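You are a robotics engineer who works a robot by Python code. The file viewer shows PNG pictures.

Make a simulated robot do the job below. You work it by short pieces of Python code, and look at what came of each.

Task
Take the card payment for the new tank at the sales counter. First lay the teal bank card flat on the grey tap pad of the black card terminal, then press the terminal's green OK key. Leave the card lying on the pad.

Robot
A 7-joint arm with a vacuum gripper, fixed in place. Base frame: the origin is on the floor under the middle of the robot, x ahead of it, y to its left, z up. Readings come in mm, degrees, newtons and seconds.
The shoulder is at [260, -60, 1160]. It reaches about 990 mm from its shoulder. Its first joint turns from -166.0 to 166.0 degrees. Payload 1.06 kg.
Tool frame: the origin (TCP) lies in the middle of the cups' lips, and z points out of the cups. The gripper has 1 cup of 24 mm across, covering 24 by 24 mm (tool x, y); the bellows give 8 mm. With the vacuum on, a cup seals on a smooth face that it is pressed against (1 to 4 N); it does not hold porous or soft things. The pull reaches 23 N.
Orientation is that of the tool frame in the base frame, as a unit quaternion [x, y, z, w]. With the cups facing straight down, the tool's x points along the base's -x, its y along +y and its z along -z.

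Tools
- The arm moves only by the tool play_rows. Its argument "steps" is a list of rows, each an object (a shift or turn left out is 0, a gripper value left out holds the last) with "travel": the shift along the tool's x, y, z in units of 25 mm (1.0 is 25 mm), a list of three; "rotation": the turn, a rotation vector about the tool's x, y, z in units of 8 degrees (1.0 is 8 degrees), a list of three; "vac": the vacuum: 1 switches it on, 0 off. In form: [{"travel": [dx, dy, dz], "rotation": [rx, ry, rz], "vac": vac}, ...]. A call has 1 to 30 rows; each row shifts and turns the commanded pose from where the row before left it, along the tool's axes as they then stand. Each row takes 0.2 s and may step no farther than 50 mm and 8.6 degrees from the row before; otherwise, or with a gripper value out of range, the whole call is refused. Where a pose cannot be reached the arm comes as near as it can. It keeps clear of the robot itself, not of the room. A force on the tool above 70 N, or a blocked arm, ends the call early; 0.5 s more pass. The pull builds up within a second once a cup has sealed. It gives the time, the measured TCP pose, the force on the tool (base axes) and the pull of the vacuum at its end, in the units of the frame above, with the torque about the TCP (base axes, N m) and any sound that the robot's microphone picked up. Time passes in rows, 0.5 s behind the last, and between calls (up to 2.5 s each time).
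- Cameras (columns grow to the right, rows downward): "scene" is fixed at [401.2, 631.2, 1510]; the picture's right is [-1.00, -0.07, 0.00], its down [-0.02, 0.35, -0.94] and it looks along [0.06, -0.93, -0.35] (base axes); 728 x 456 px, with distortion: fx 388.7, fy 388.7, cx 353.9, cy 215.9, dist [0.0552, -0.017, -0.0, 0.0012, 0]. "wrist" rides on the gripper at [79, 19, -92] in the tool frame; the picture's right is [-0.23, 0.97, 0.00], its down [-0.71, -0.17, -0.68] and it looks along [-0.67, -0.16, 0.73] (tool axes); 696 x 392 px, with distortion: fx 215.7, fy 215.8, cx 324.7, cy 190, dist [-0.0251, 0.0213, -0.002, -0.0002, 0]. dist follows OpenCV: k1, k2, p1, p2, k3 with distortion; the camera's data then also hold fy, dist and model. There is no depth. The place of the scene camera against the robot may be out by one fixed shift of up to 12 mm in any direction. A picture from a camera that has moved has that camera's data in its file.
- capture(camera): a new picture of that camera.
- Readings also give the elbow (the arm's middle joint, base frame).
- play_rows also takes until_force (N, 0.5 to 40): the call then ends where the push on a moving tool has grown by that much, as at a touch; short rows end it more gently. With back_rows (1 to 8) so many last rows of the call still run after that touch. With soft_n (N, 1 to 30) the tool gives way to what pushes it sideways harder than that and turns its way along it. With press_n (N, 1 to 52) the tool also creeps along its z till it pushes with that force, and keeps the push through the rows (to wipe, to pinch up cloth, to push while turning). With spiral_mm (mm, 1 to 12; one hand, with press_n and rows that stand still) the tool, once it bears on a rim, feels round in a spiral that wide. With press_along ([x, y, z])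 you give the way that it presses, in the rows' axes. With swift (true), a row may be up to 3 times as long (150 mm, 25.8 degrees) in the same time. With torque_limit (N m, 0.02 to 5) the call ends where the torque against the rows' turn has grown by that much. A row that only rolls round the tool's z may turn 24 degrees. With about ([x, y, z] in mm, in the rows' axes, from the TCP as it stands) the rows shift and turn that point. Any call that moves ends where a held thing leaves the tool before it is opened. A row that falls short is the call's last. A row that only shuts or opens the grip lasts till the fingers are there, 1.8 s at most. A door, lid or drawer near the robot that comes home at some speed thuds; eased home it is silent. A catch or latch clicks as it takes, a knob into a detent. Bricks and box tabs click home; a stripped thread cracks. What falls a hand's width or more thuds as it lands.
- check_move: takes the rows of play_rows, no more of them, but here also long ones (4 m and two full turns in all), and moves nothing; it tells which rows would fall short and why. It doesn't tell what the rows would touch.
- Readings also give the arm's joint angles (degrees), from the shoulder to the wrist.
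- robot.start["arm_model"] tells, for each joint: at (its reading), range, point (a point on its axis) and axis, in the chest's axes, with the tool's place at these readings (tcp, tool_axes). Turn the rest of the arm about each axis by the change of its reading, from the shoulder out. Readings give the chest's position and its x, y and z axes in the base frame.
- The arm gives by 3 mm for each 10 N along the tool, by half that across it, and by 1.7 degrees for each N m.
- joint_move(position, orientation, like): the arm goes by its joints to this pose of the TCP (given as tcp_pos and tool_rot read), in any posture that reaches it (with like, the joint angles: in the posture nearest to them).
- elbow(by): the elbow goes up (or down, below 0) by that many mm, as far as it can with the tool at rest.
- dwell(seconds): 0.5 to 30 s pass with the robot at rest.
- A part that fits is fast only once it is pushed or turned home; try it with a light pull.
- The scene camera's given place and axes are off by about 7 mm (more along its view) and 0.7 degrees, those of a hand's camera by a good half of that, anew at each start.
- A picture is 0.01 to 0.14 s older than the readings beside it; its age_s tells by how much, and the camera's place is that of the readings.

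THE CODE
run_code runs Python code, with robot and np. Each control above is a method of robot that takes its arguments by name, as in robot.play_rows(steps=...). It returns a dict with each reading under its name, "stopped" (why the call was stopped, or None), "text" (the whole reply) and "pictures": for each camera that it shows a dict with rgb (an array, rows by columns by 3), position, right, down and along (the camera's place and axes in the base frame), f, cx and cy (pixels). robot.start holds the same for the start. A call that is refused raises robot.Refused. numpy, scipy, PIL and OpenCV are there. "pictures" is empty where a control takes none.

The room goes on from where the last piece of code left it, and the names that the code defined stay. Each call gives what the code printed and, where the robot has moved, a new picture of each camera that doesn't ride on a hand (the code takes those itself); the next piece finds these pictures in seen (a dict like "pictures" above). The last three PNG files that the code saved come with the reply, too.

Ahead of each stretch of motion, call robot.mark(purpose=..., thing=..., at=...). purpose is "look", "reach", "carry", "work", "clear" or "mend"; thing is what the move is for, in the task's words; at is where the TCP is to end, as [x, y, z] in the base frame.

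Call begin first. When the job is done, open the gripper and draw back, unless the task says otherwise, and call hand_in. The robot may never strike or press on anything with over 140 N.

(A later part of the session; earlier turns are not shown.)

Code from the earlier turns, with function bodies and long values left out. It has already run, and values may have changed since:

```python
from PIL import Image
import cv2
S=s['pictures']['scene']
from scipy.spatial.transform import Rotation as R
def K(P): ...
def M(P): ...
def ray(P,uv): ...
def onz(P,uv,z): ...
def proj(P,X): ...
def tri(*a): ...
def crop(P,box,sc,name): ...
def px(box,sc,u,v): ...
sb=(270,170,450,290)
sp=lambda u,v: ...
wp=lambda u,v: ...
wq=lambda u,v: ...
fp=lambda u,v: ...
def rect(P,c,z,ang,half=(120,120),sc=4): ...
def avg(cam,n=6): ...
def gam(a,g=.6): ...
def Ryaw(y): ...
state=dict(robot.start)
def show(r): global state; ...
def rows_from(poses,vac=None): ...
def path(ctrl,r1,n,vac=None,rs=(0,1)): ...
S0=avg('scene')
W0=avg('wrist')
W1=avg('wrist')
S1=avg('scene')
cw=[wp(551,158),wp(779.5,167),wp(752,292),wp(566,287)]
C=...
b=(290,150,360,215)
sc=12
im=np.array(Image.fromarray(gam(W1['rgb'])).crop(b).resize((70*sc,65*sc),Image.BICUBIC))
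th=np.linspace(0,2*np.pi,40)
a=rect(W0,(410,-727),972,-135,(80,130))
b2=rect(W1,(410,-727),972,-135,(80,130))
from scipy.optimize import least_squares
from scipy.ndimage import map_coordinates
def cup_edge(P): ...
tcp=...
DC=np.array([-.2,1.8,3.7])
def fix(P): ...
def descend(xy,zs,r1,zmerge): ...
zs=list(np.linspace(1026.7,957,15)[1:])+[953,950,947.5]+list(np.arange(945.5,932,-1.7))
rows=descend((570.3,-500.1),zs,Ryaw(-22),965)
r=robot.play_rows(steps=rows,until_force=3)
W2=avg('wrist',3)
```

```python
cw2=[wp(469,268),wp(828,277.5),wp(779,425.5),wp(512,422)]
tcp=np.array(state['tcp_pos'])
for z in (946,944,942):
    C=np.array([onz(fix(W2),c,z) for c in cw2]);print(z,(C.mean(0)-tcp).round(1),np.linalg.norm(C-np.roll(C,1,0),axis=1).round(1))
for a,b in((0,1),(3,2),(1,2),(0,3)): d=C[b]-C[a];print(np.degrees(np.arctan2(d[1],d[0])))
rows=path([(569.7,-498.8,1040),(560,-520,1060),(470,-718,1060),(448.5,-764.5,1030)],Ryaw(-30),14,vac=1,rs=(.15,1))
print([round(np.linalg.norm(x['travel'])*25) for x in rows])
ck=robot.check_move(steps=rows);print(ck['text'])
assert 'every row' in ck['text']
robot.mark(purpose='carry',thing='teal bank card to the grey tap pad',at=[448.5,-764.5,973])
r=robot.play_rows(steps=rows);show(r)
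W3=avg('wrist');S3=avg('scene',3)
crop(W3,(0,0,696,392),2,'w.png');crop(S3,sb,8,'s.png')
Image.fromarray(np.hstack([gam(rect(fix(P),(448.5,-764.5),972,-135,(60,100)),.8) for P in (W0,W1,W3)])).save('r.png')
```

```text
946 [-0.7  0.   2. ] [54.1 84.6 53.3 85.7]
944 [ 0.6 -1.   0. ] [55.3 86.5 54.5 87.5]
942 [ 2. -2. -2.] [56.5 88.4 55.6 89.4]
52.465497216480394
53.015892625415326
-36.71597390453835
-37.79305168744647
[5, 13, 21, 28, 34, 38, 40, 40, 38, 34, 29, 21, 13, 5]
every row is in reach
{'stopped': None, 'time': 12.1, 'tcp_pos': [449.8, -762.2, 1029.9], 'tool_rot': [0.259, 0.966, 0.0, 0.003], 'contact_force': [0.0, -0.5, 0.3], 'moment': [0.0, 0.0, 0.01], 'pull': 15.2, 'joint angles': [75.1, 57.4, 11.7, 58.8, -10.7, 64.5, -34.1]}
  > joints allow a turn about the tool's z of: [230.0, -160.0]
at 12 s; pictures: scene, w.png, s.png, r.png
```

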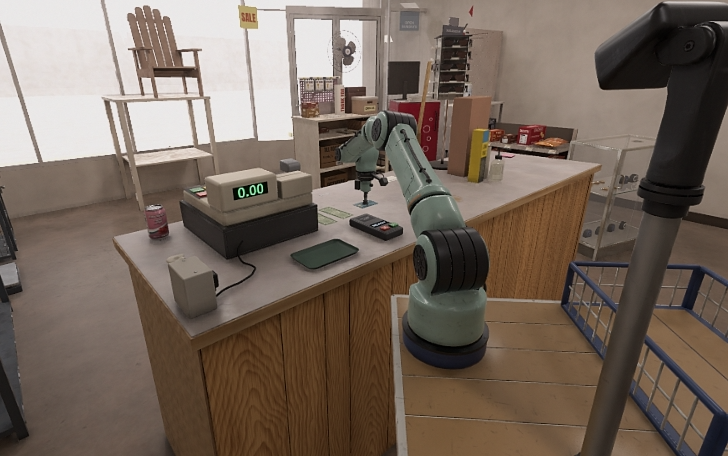

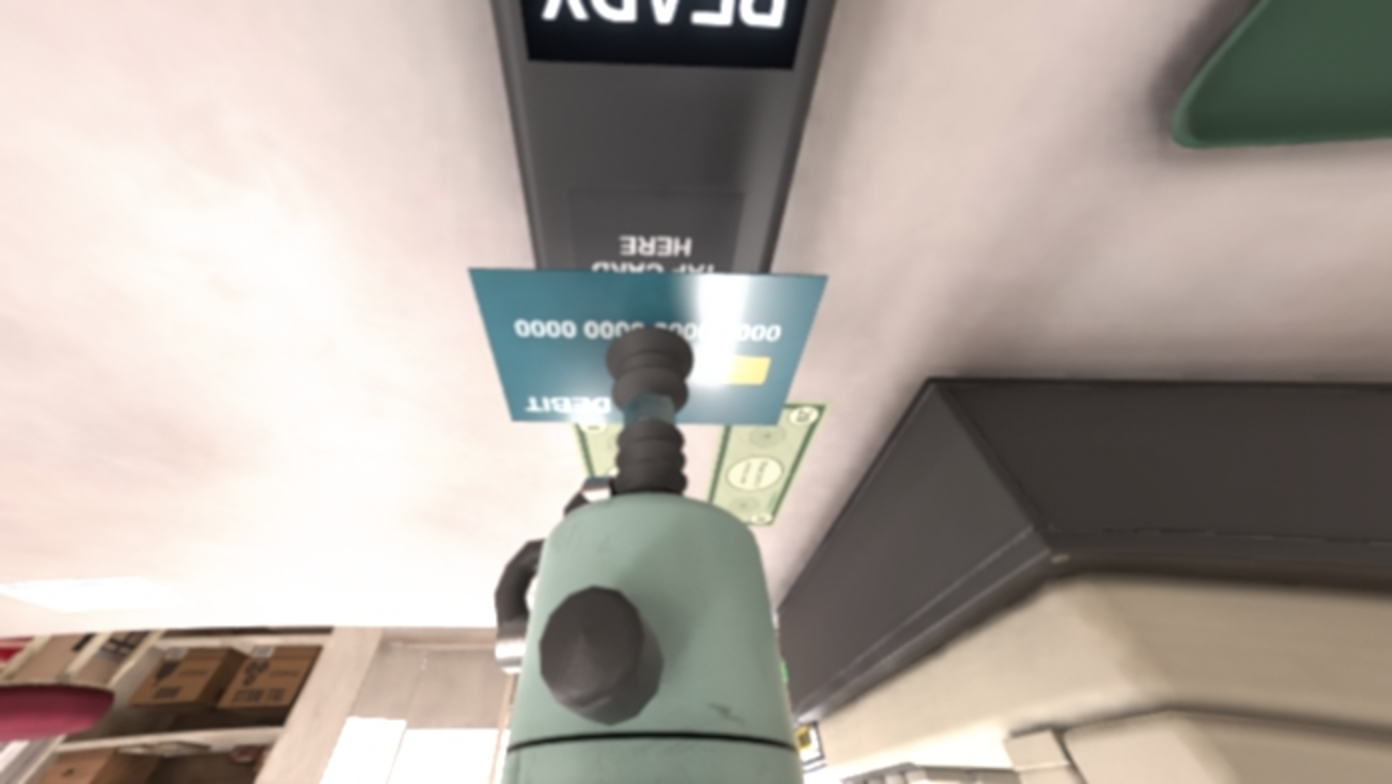

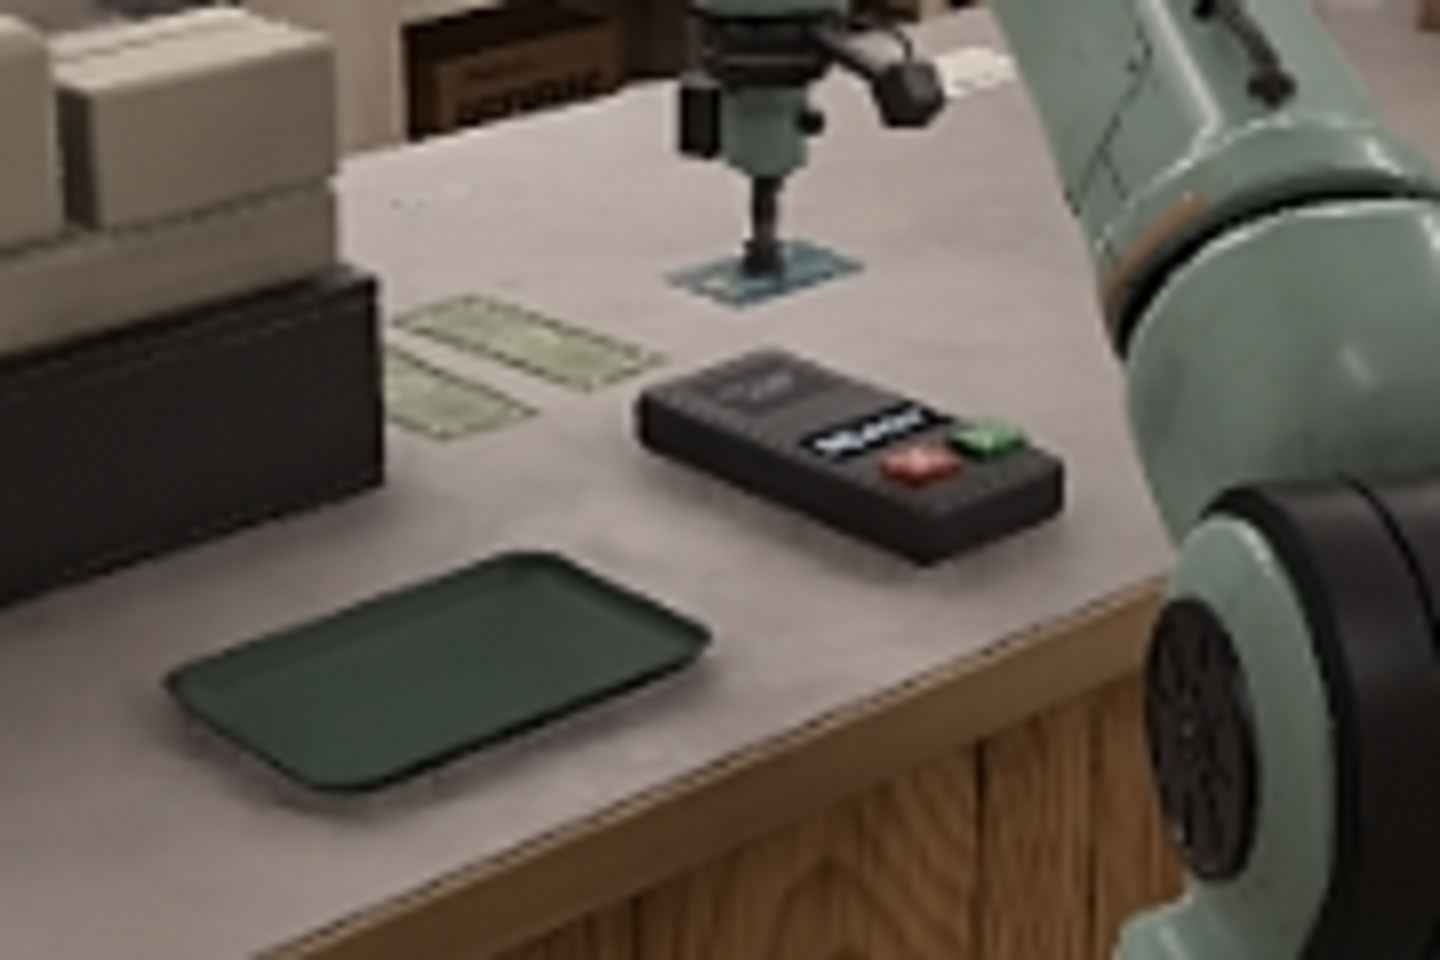

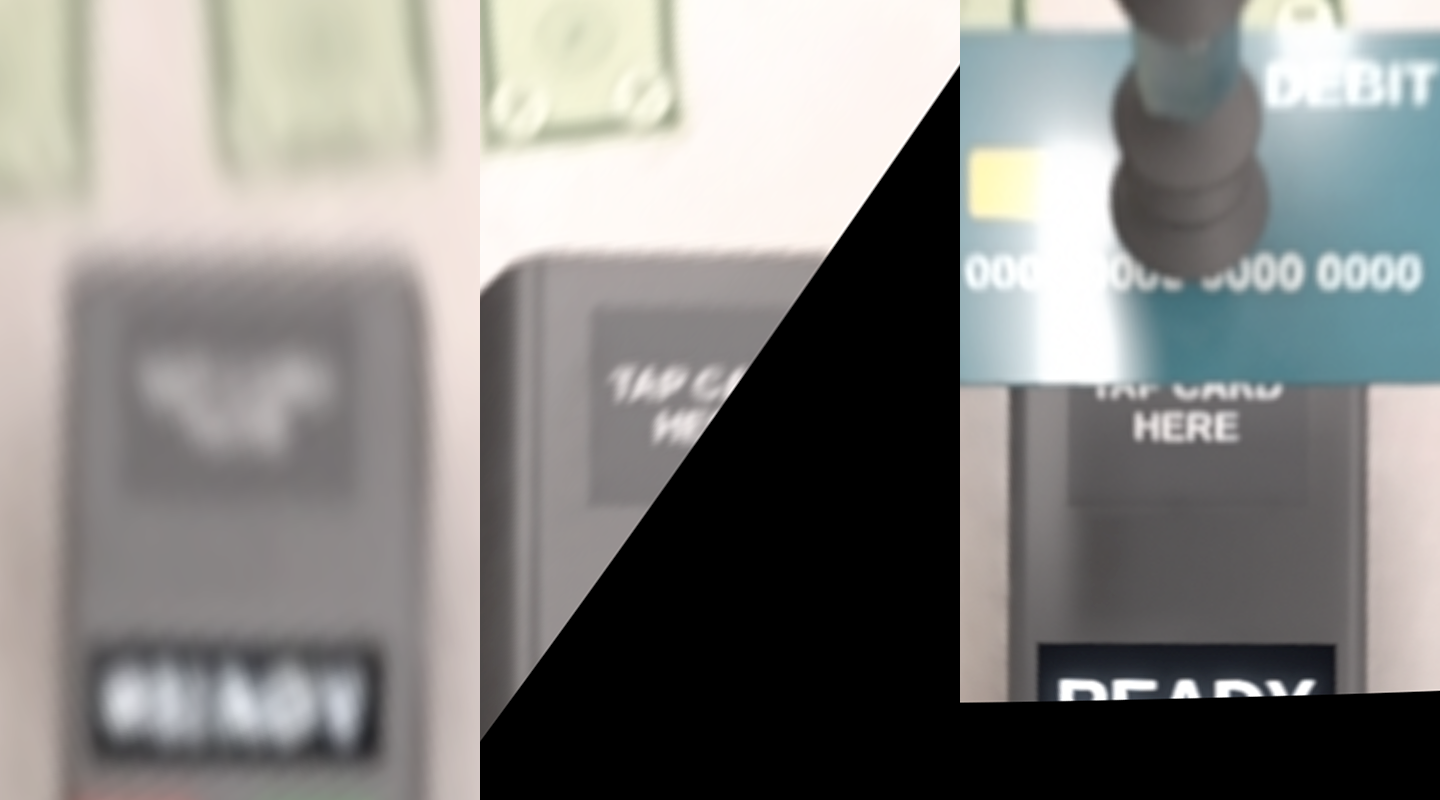

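```python
zs=list(np.linspace(1029.9,985,10)[1:])+[981,978,975.5]+list(np.arange(973.8,962,-1.6))
rows=descend((449.6,-761.4),zs,Ryaw(-30),990)
for row in rows: row['vac']=1
robot.mark(purpose='carry',thing='teal bank card to the grey tap pad',at=[449.6,-761.4,972])
r=robot.play_rows(steps=rows,until_force=3);show(r)
W4=avg('wrist',3);S4=avg('scene',3)
crop(W4,(0,0,696,392),2,'w.png');crop(S4,sb,8,'s.png')
```

```text
{'stopped': "stopped in row 16: the force on the tool changed by as much as was asked; the commanded pose now lies on the row's line, as far along as the tool got", 'time': 15.9, 'tcp_pos': [446.0, -763.3, 971.4], 'tool_rot': [0.259, 0.966, -0.001, -0.002], 'contact_force': [0.2, -0.7, 1.7], 'moment': [0.0, -0.03, -0.01], 'pull': 14.8, 'joint angles': [75.4, 61.4, 11.9, 60.1, -12.4, 59.5, -33.2]}
  > joints allow a turn about the tool's z of: [230.0, -160.0]
  > stopped in row 16: the force on the tool changed by as much as was asked; the commanded pose now lies on the row's line, as far along as the tool got
at 16 s; pictures: scene, w.png, s.png
```

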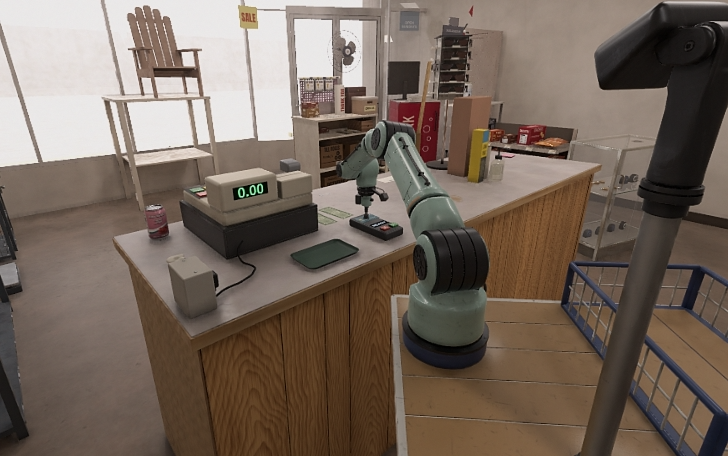

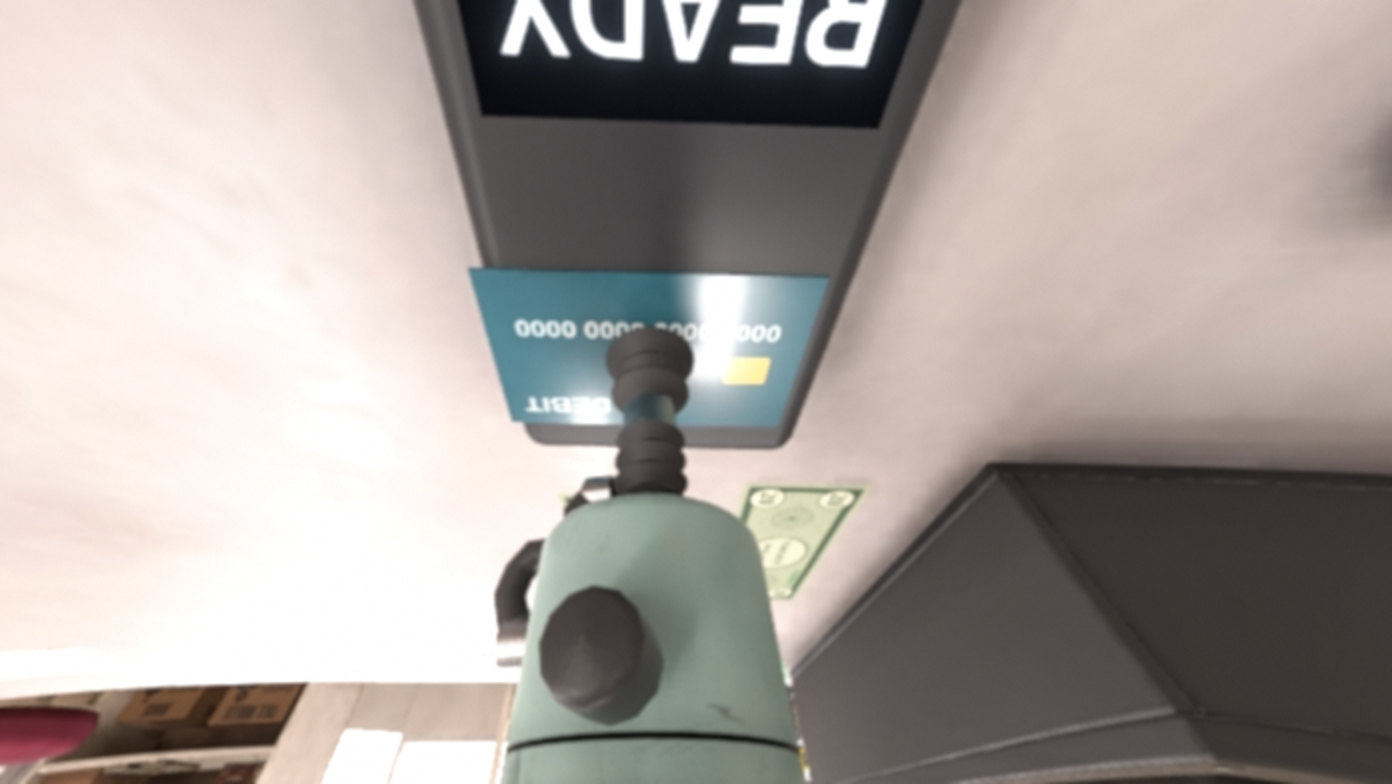

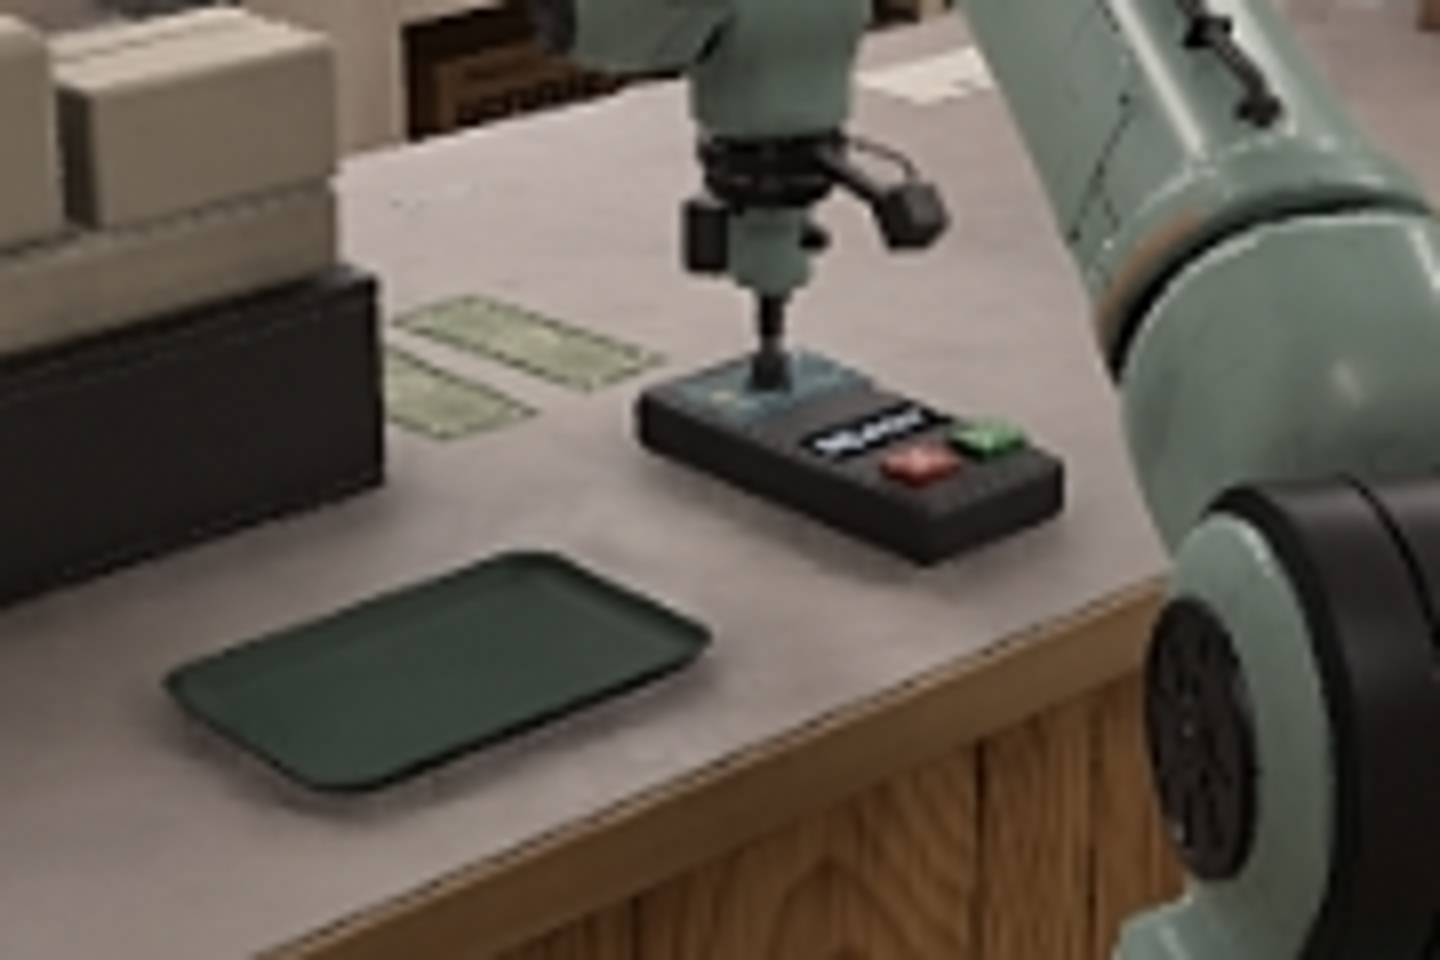

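```python
robot.mark(purpose='clear',thing='teal bank card',at=[446,-763.3,971.4])
r=robot.play_rows(steps=[{'vac':0}]);show(r)
assert r['pull']<1.5
p=np.array(state['tcp_pos'])
rows=path([p+[0,0,50],p+[-10,7,65],(360,-700,1035),(346.5,-690,1018)],Ryaw(-30),9,vac=0)
robot.mark(purpose='reach',thing='green OK key',at=[346.5,-690,1018])
r=robot.play_rows(steps=rows);show(r)
W5=avg('wrist');S5=avg('scene',3)
crop(W5,(0,0,696,392),2,'w.png');crop(S5,sb,8,'s.png')
Image.fromarray(np.hstack([gam(rect(fix(P),(346.5,-690),z,-135,(60,100)),.8) for P,z in ((W0,979),(W5,979),(W5,971))])).save('r.png')
```

```text
{'stopped': None, 'time': 16.4, 'tcp_pos': [447.0, -762.5, 973.6], 'tool_rot': [0.259, 0.966, -0.001, -0.003], 'contact_force': [0.0, -0.2, -0.3], 'moment': [-0.01, -0.01, -0.04], 'pull': 0.0, 'joint angles': [75.3, 61.2, 11.8, 60.5, -12.4, 59.5, -33.1]}
  > mean force: [-0.18, -0.1, 0.43]
  > joints allow a turn about the tool's z of: [230.0, -160.0]
{'stopped': None, 'time': 18.7, 'tcp_pos': [347.4, -688.3, 1017.6], 'tool_rot': [0.259, 0.966, -0.001, 0.002], 'contact_force': [0.0, -0.6, 0.0], 'moment': [-0.04, -0.04, 0.01], 'pull': 0.2, 'joint angles': [81.9, 44.9, 9.0, 86.1, -8.1, 49.4, -40.2]}
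  > joints allow a turn about the tool's z of: [250.0, -170.0]
at 19 s; pictures: scene, w.png, s.png, r.png
```

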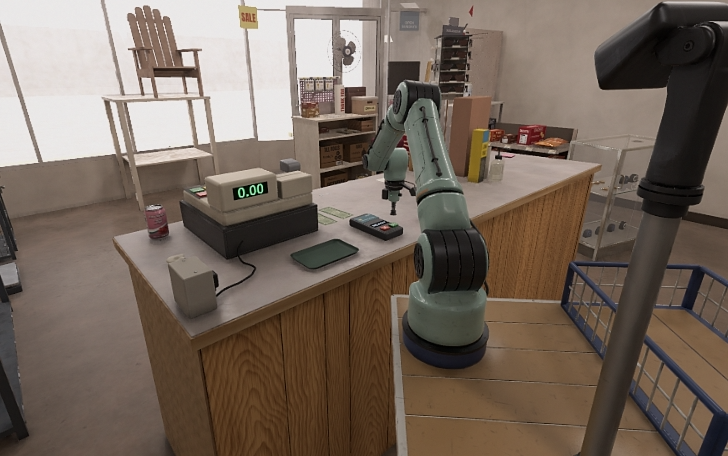

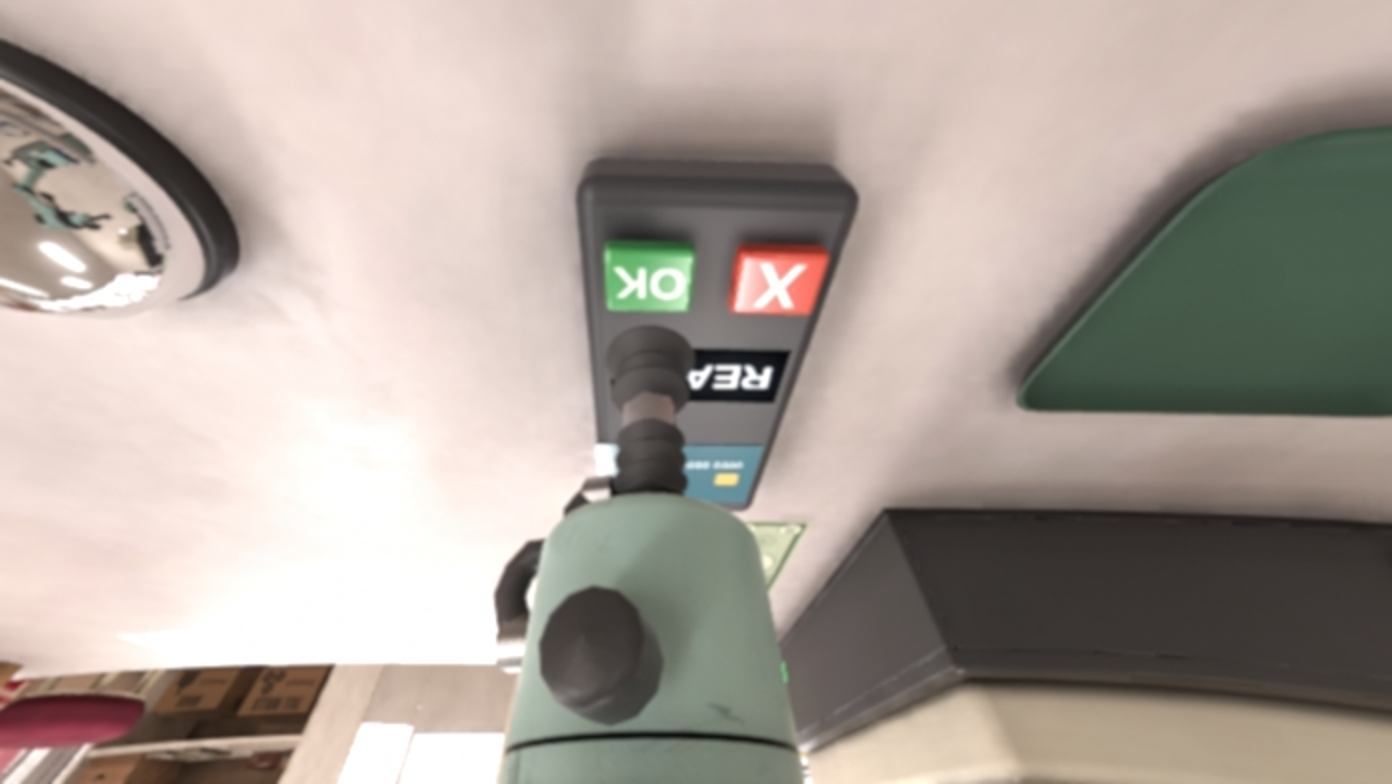

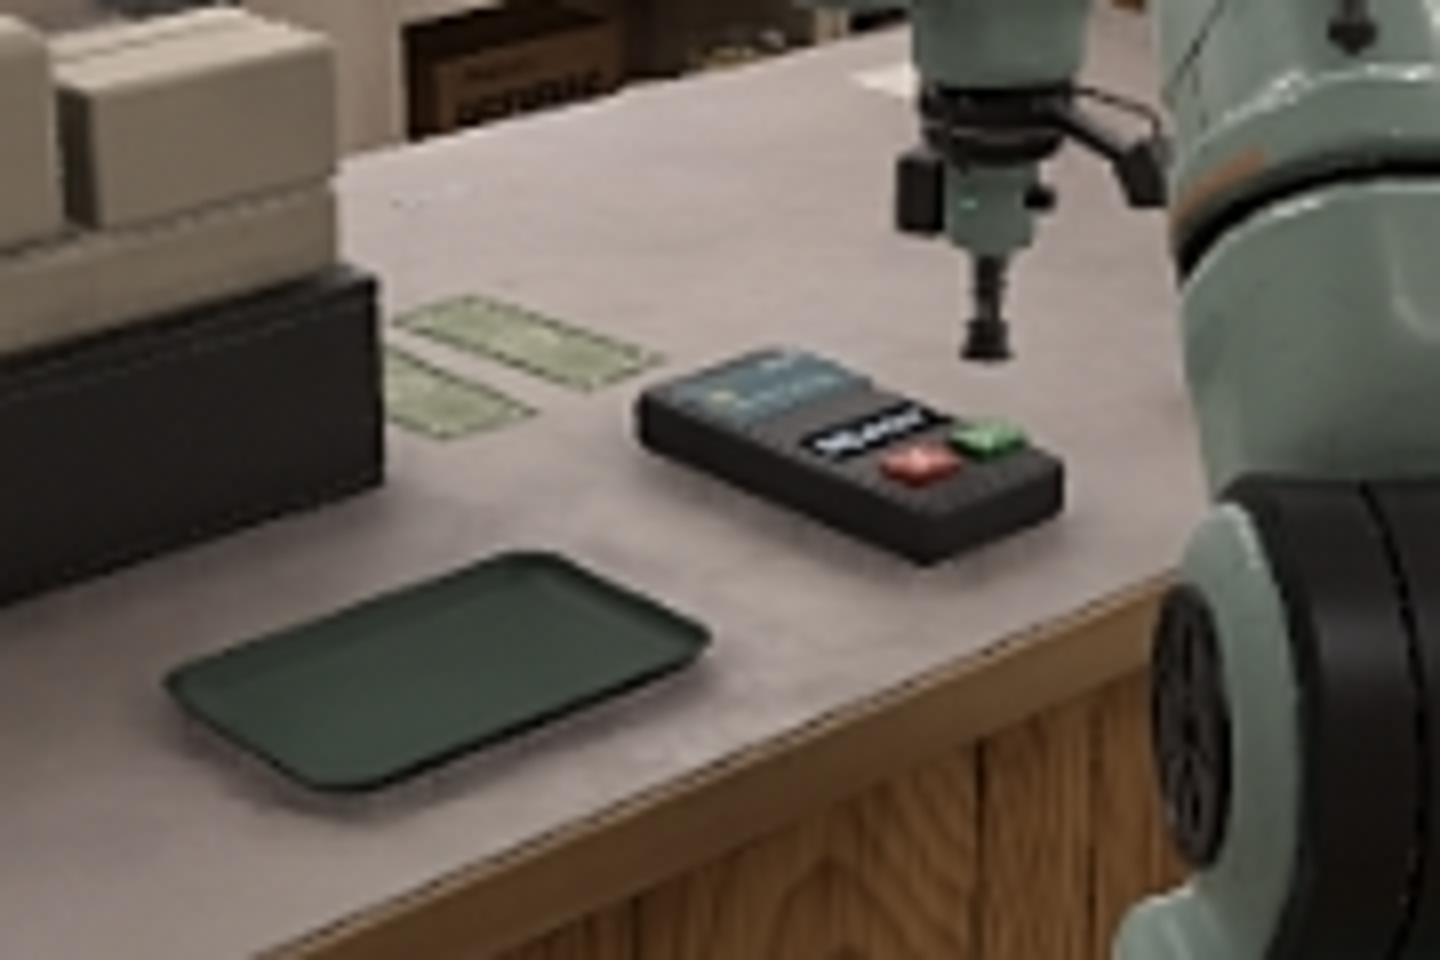

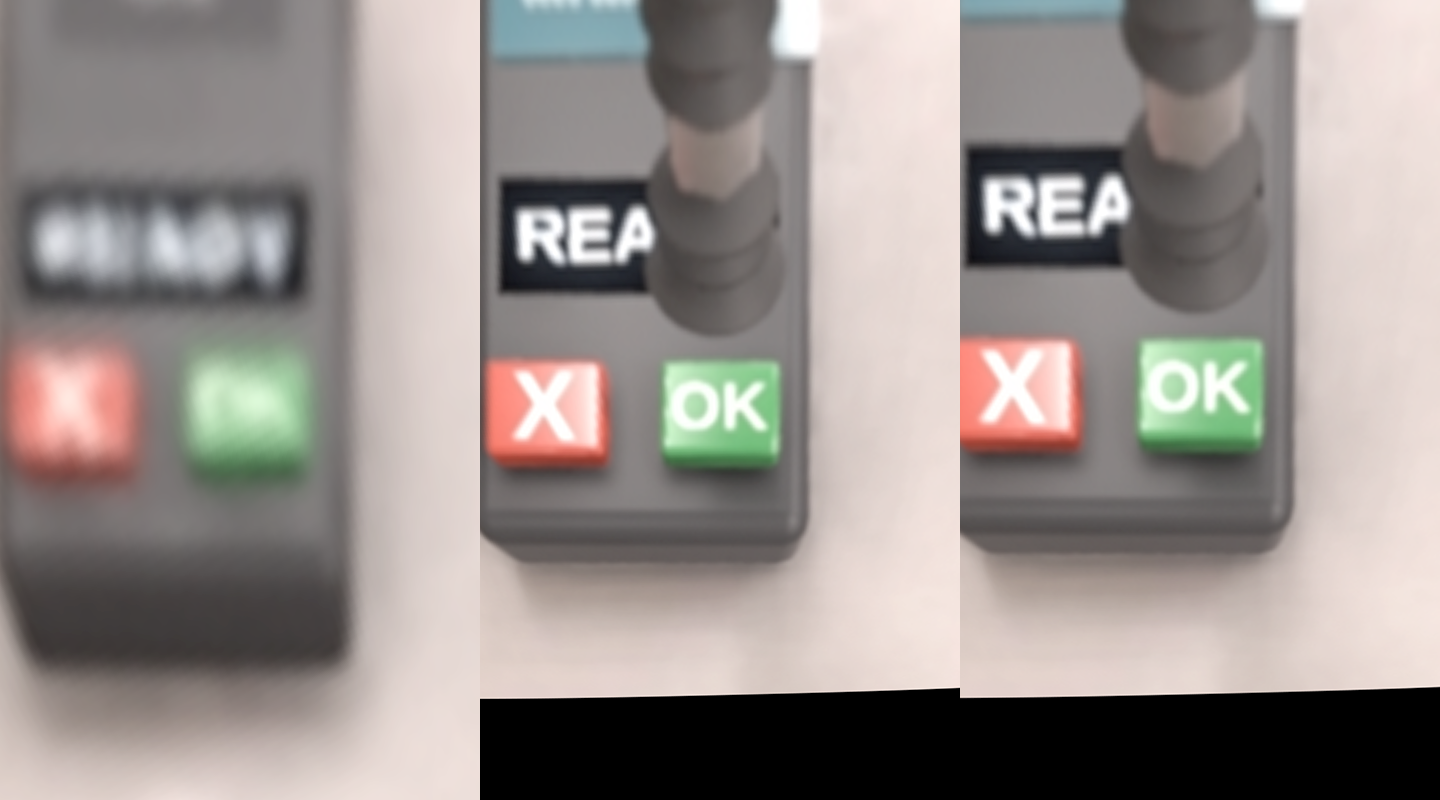

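```python
zs=list(np.linspace(1017.6,988,7)[1:])+[984,981]+list(np.arange(979,959,-1.7))
rows=descend((346.8,-688.4),zs,Ryaw(-30),992)
back=[{'travel':[0,0,-d/25]} for d in (8,16,20,16,6)]
rows+=back
for row in rows: row['vac']=0
print(len(rows))
robot.mark(purpose='work',thing='green OK key',at=[345.5,-689,972])
r=robot.play_rows(steps=rows,until_force=8,back_rows=len(back));show(r)
W6=avg('wrist');S6=avg('scene',3)
crop(W6,(0,0,696,392),2,'w.png');crop(S6,sb,8,'s.png')
Image.fromarray(gam(rect(fix(W6),(410,-725),972,-135,(80,130)),.8)).save('r.png')
```

```text
25
{'stopped': None, 'time': 24.3, 'tcp_pos': [346.3, -690.4, 1034.4], 'tool_rot': [0.26, 0.966, 0.001, -0.003], 'contact_force': [0.4, 0.2, -0.3], 'moment': [-0.01, 0.01, 0.01], 'pull': 0.1, 'joint angles': [81.5, 43.8, 8.5, 85.2, -7.7, 51.7, -40.4]}
  > joints allow a turn about the tool's z of: [250.0, -170.0]
  > a touch in row 18; it went on from row 21
  > heard: click
at 24 s; pictures: scene, w.png, s.png, r.png
```

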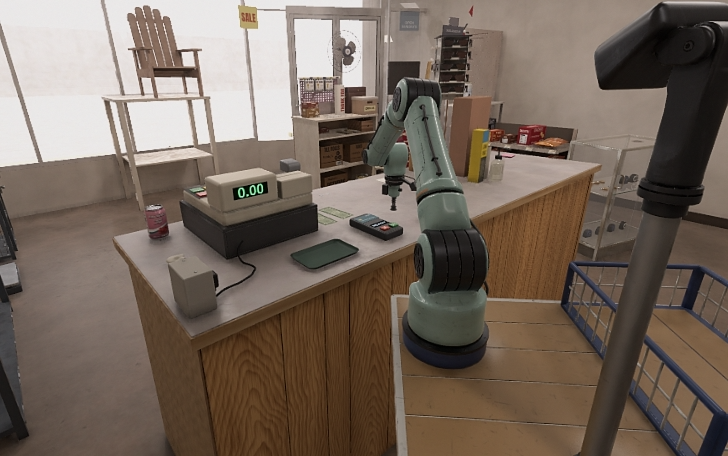

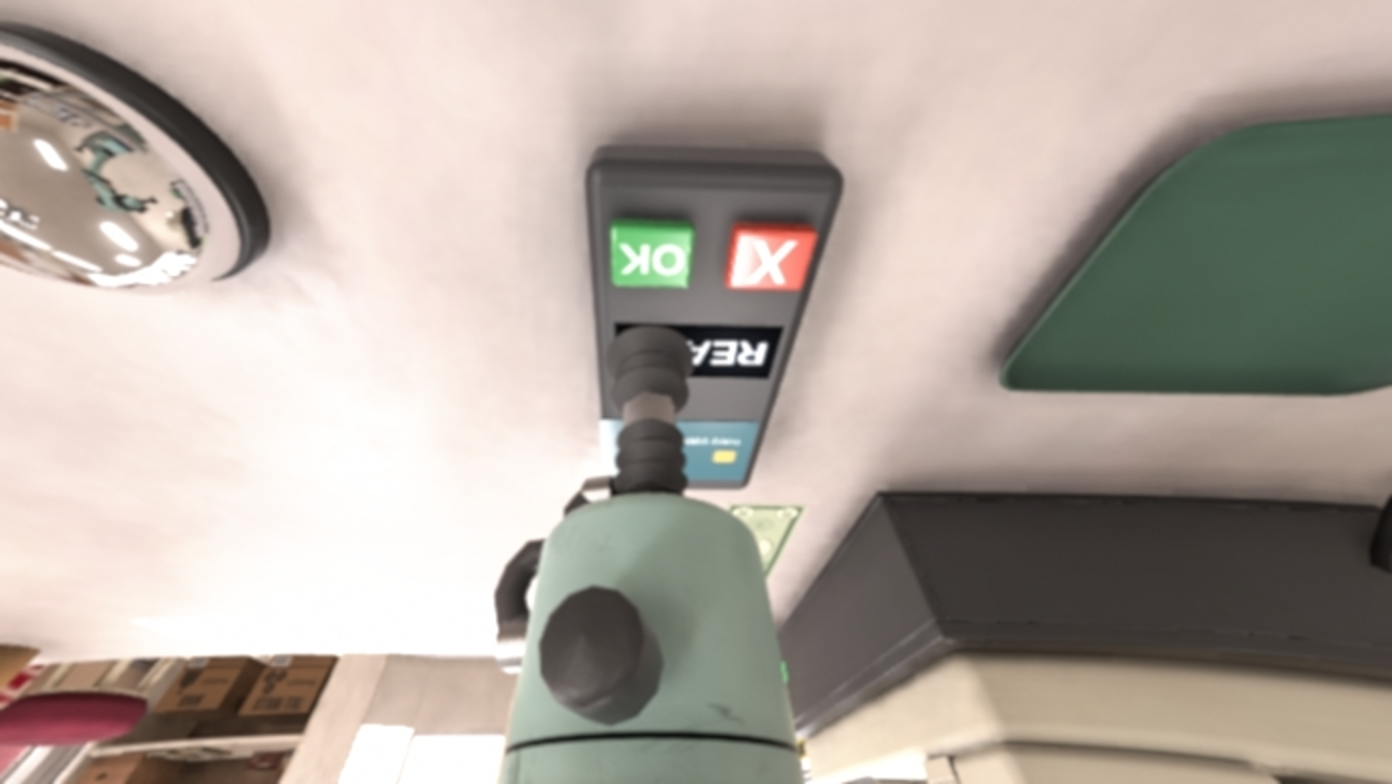

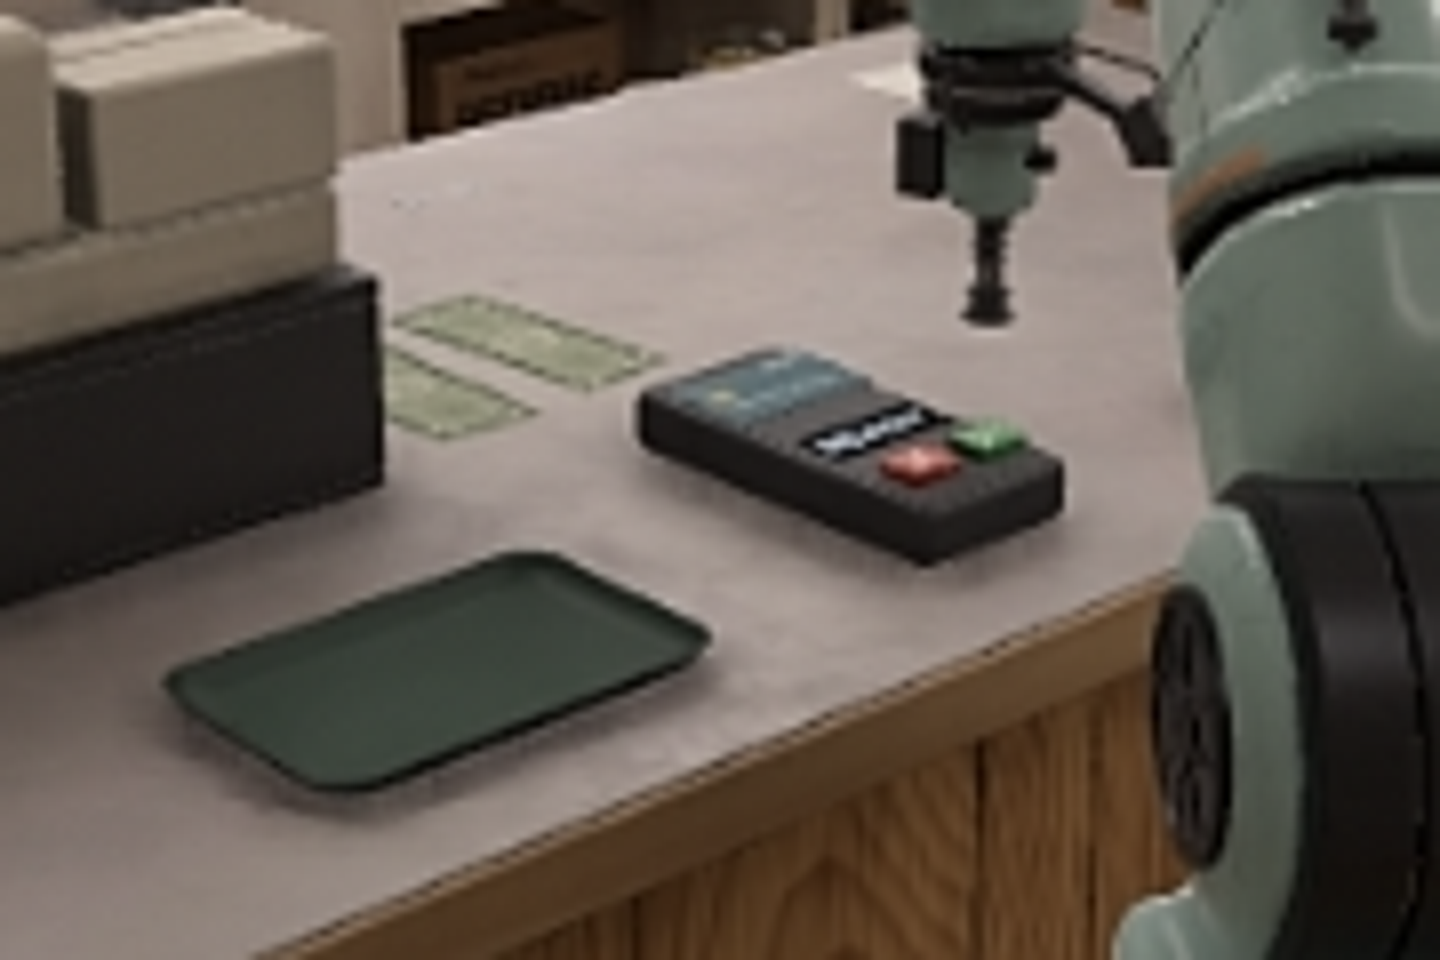

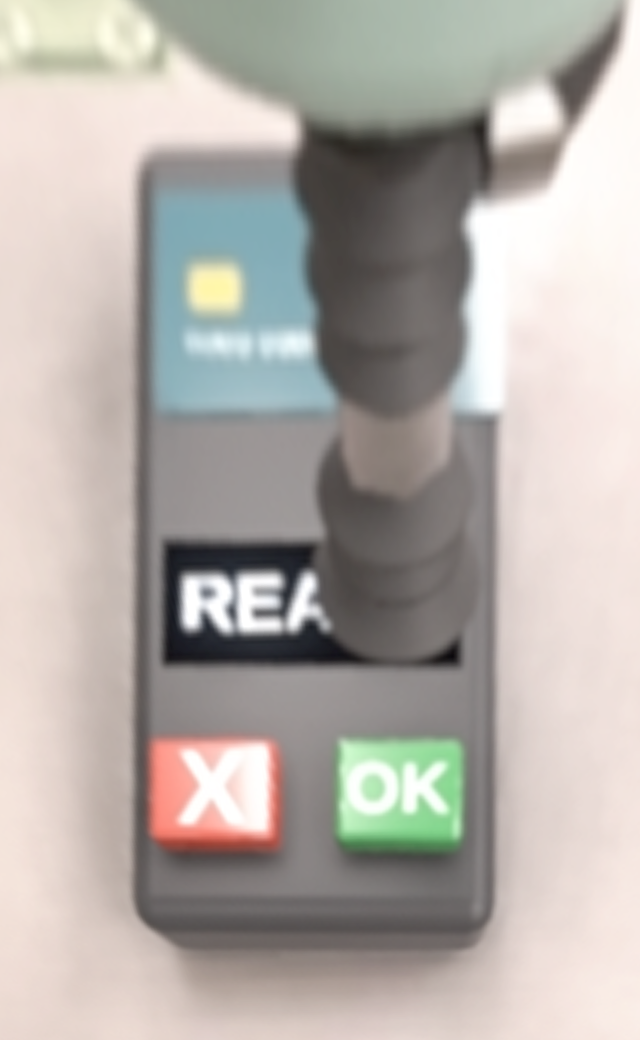

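```python
r=robot.dwell(seconds=2);show(r)
W7=avg('wrist');S7=avg('scene')
crop(W7,(250,60,450,270),5,'w.png');crop(S7,(170,150,450,290),5,'s.png')
d=np.abs(S7['rgb'].astype(int)-S0['rgb'].astype(int)).max(2)
Image.fromarray(np.clip(d*4,0,255).astype(np.uint8)).resize((1456,912)).save('d.png')
```

```text
{'stopped': None, 'time': 26.3, 'tcp_pos': [346.2, -690.3, 1034.2], 'tool_rot': [0.26, 0.966, 0.001, -0.003], 'contact_force': [-0.2, 0.0, -0.6], 'moment': [-0.02, -0.05, 0.0], 'pull': 0.0, 'joint angles': [81.5, 43.8, 8.5, 85.2, -7.7, 51.7, -40.4]}
  > mean force: [0.35, -0.11, -0.19]
at 26 s; pictures: scene, w.png, s.png, d.png
```

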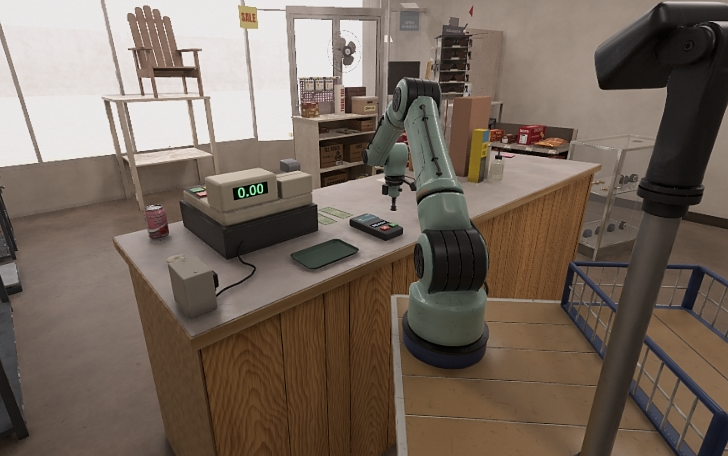

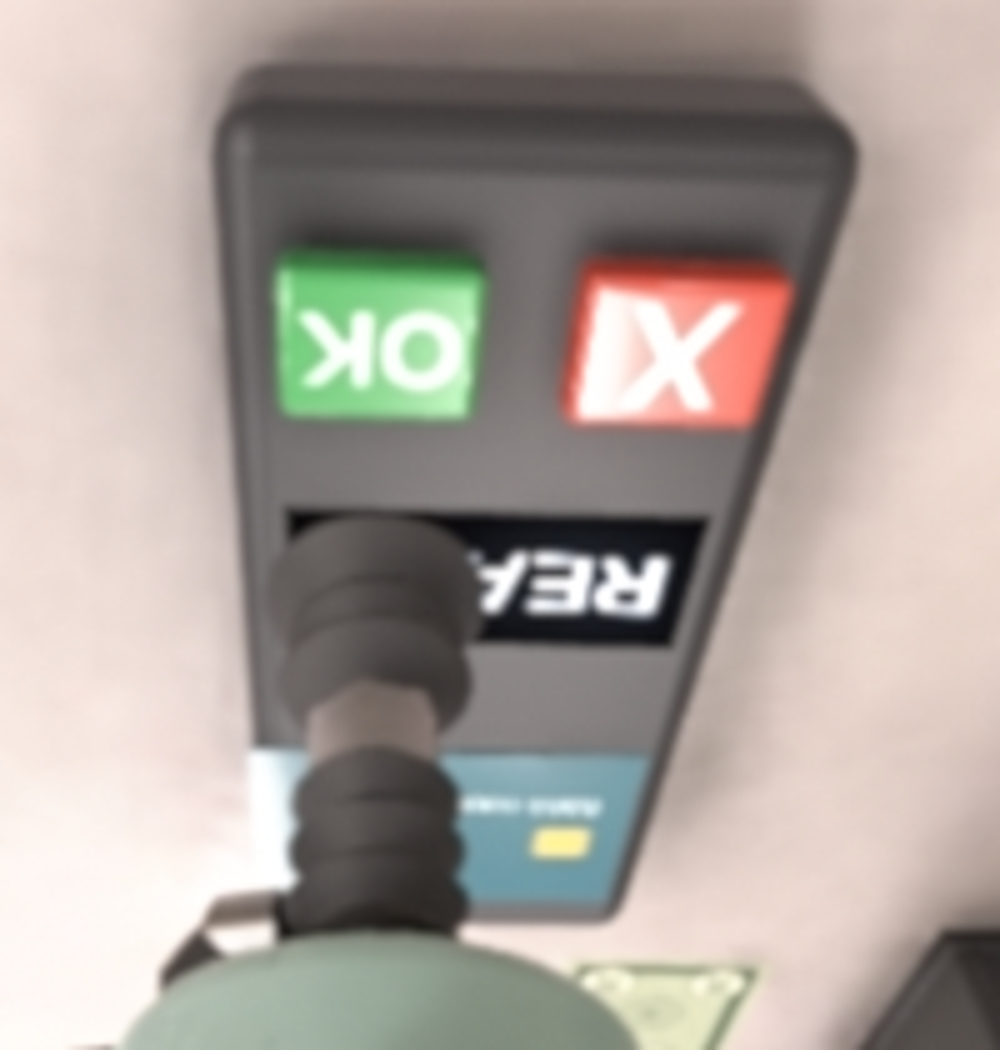

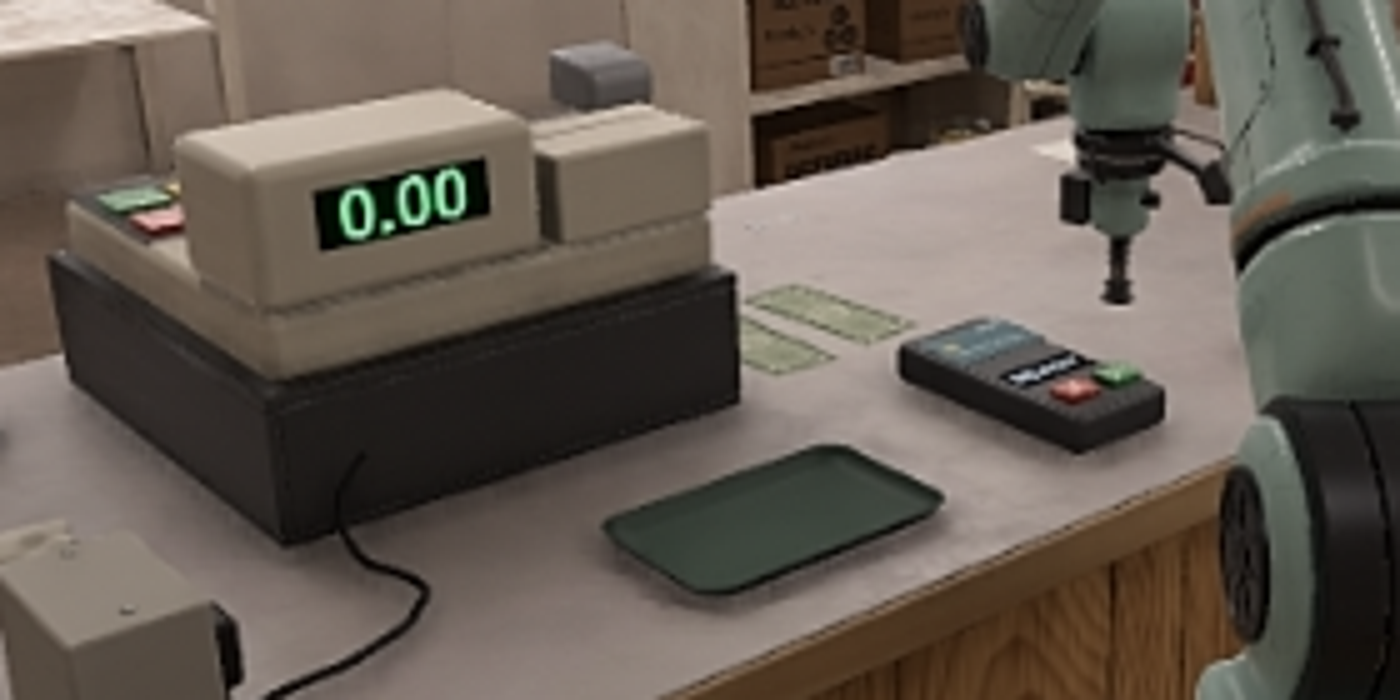

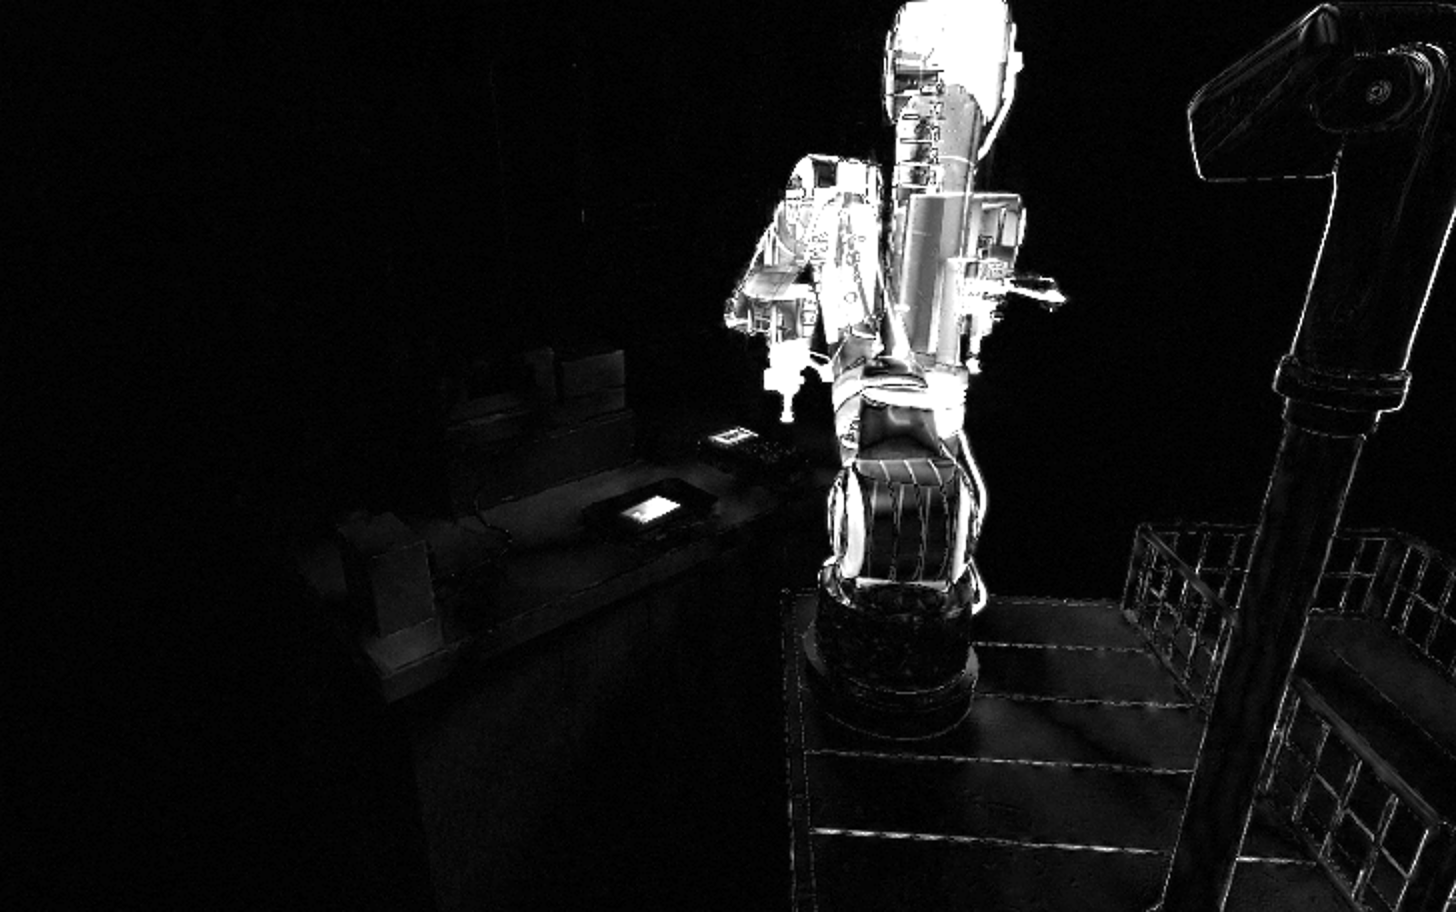

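```python
rows=path([(344,-686,1090),(318,-640,1140)],Ryaw(-30),6,vac=0)
robot.mark(purpose='clear',thing='card terminal',at=[318,-640,1140])
r=robot.play_rows(steps=rows);show(r)
W8=avg('wrist');S8=avg('scene',3)
crop(S8,sb,8,'s.png')
Image.fromarray(gam(rect(fix(W8),(410,-725),972,-135,(80,130)),.8)).save('r.png')
```

```text
{'stopped': None, 'time': 27.9, 'tcp_pos': [317.7, -638.4, 1140.9], 'tool_rot': [0.26, 0.966, 0.001, 0.003], 'contact_force': [0.5, 0.3, 0.4], 'moment': [-0.02, -0.03, 0.03], 'pull': 0.0, 'joint angles': [83.7, 29.9, 8.5, 92.1, -4.6, 58.2, -43.9]}
  > joints allow a turn about the tool's z of: [260.0, -170.0]
at 28 s; pictures: scene, s.png, r.png
```

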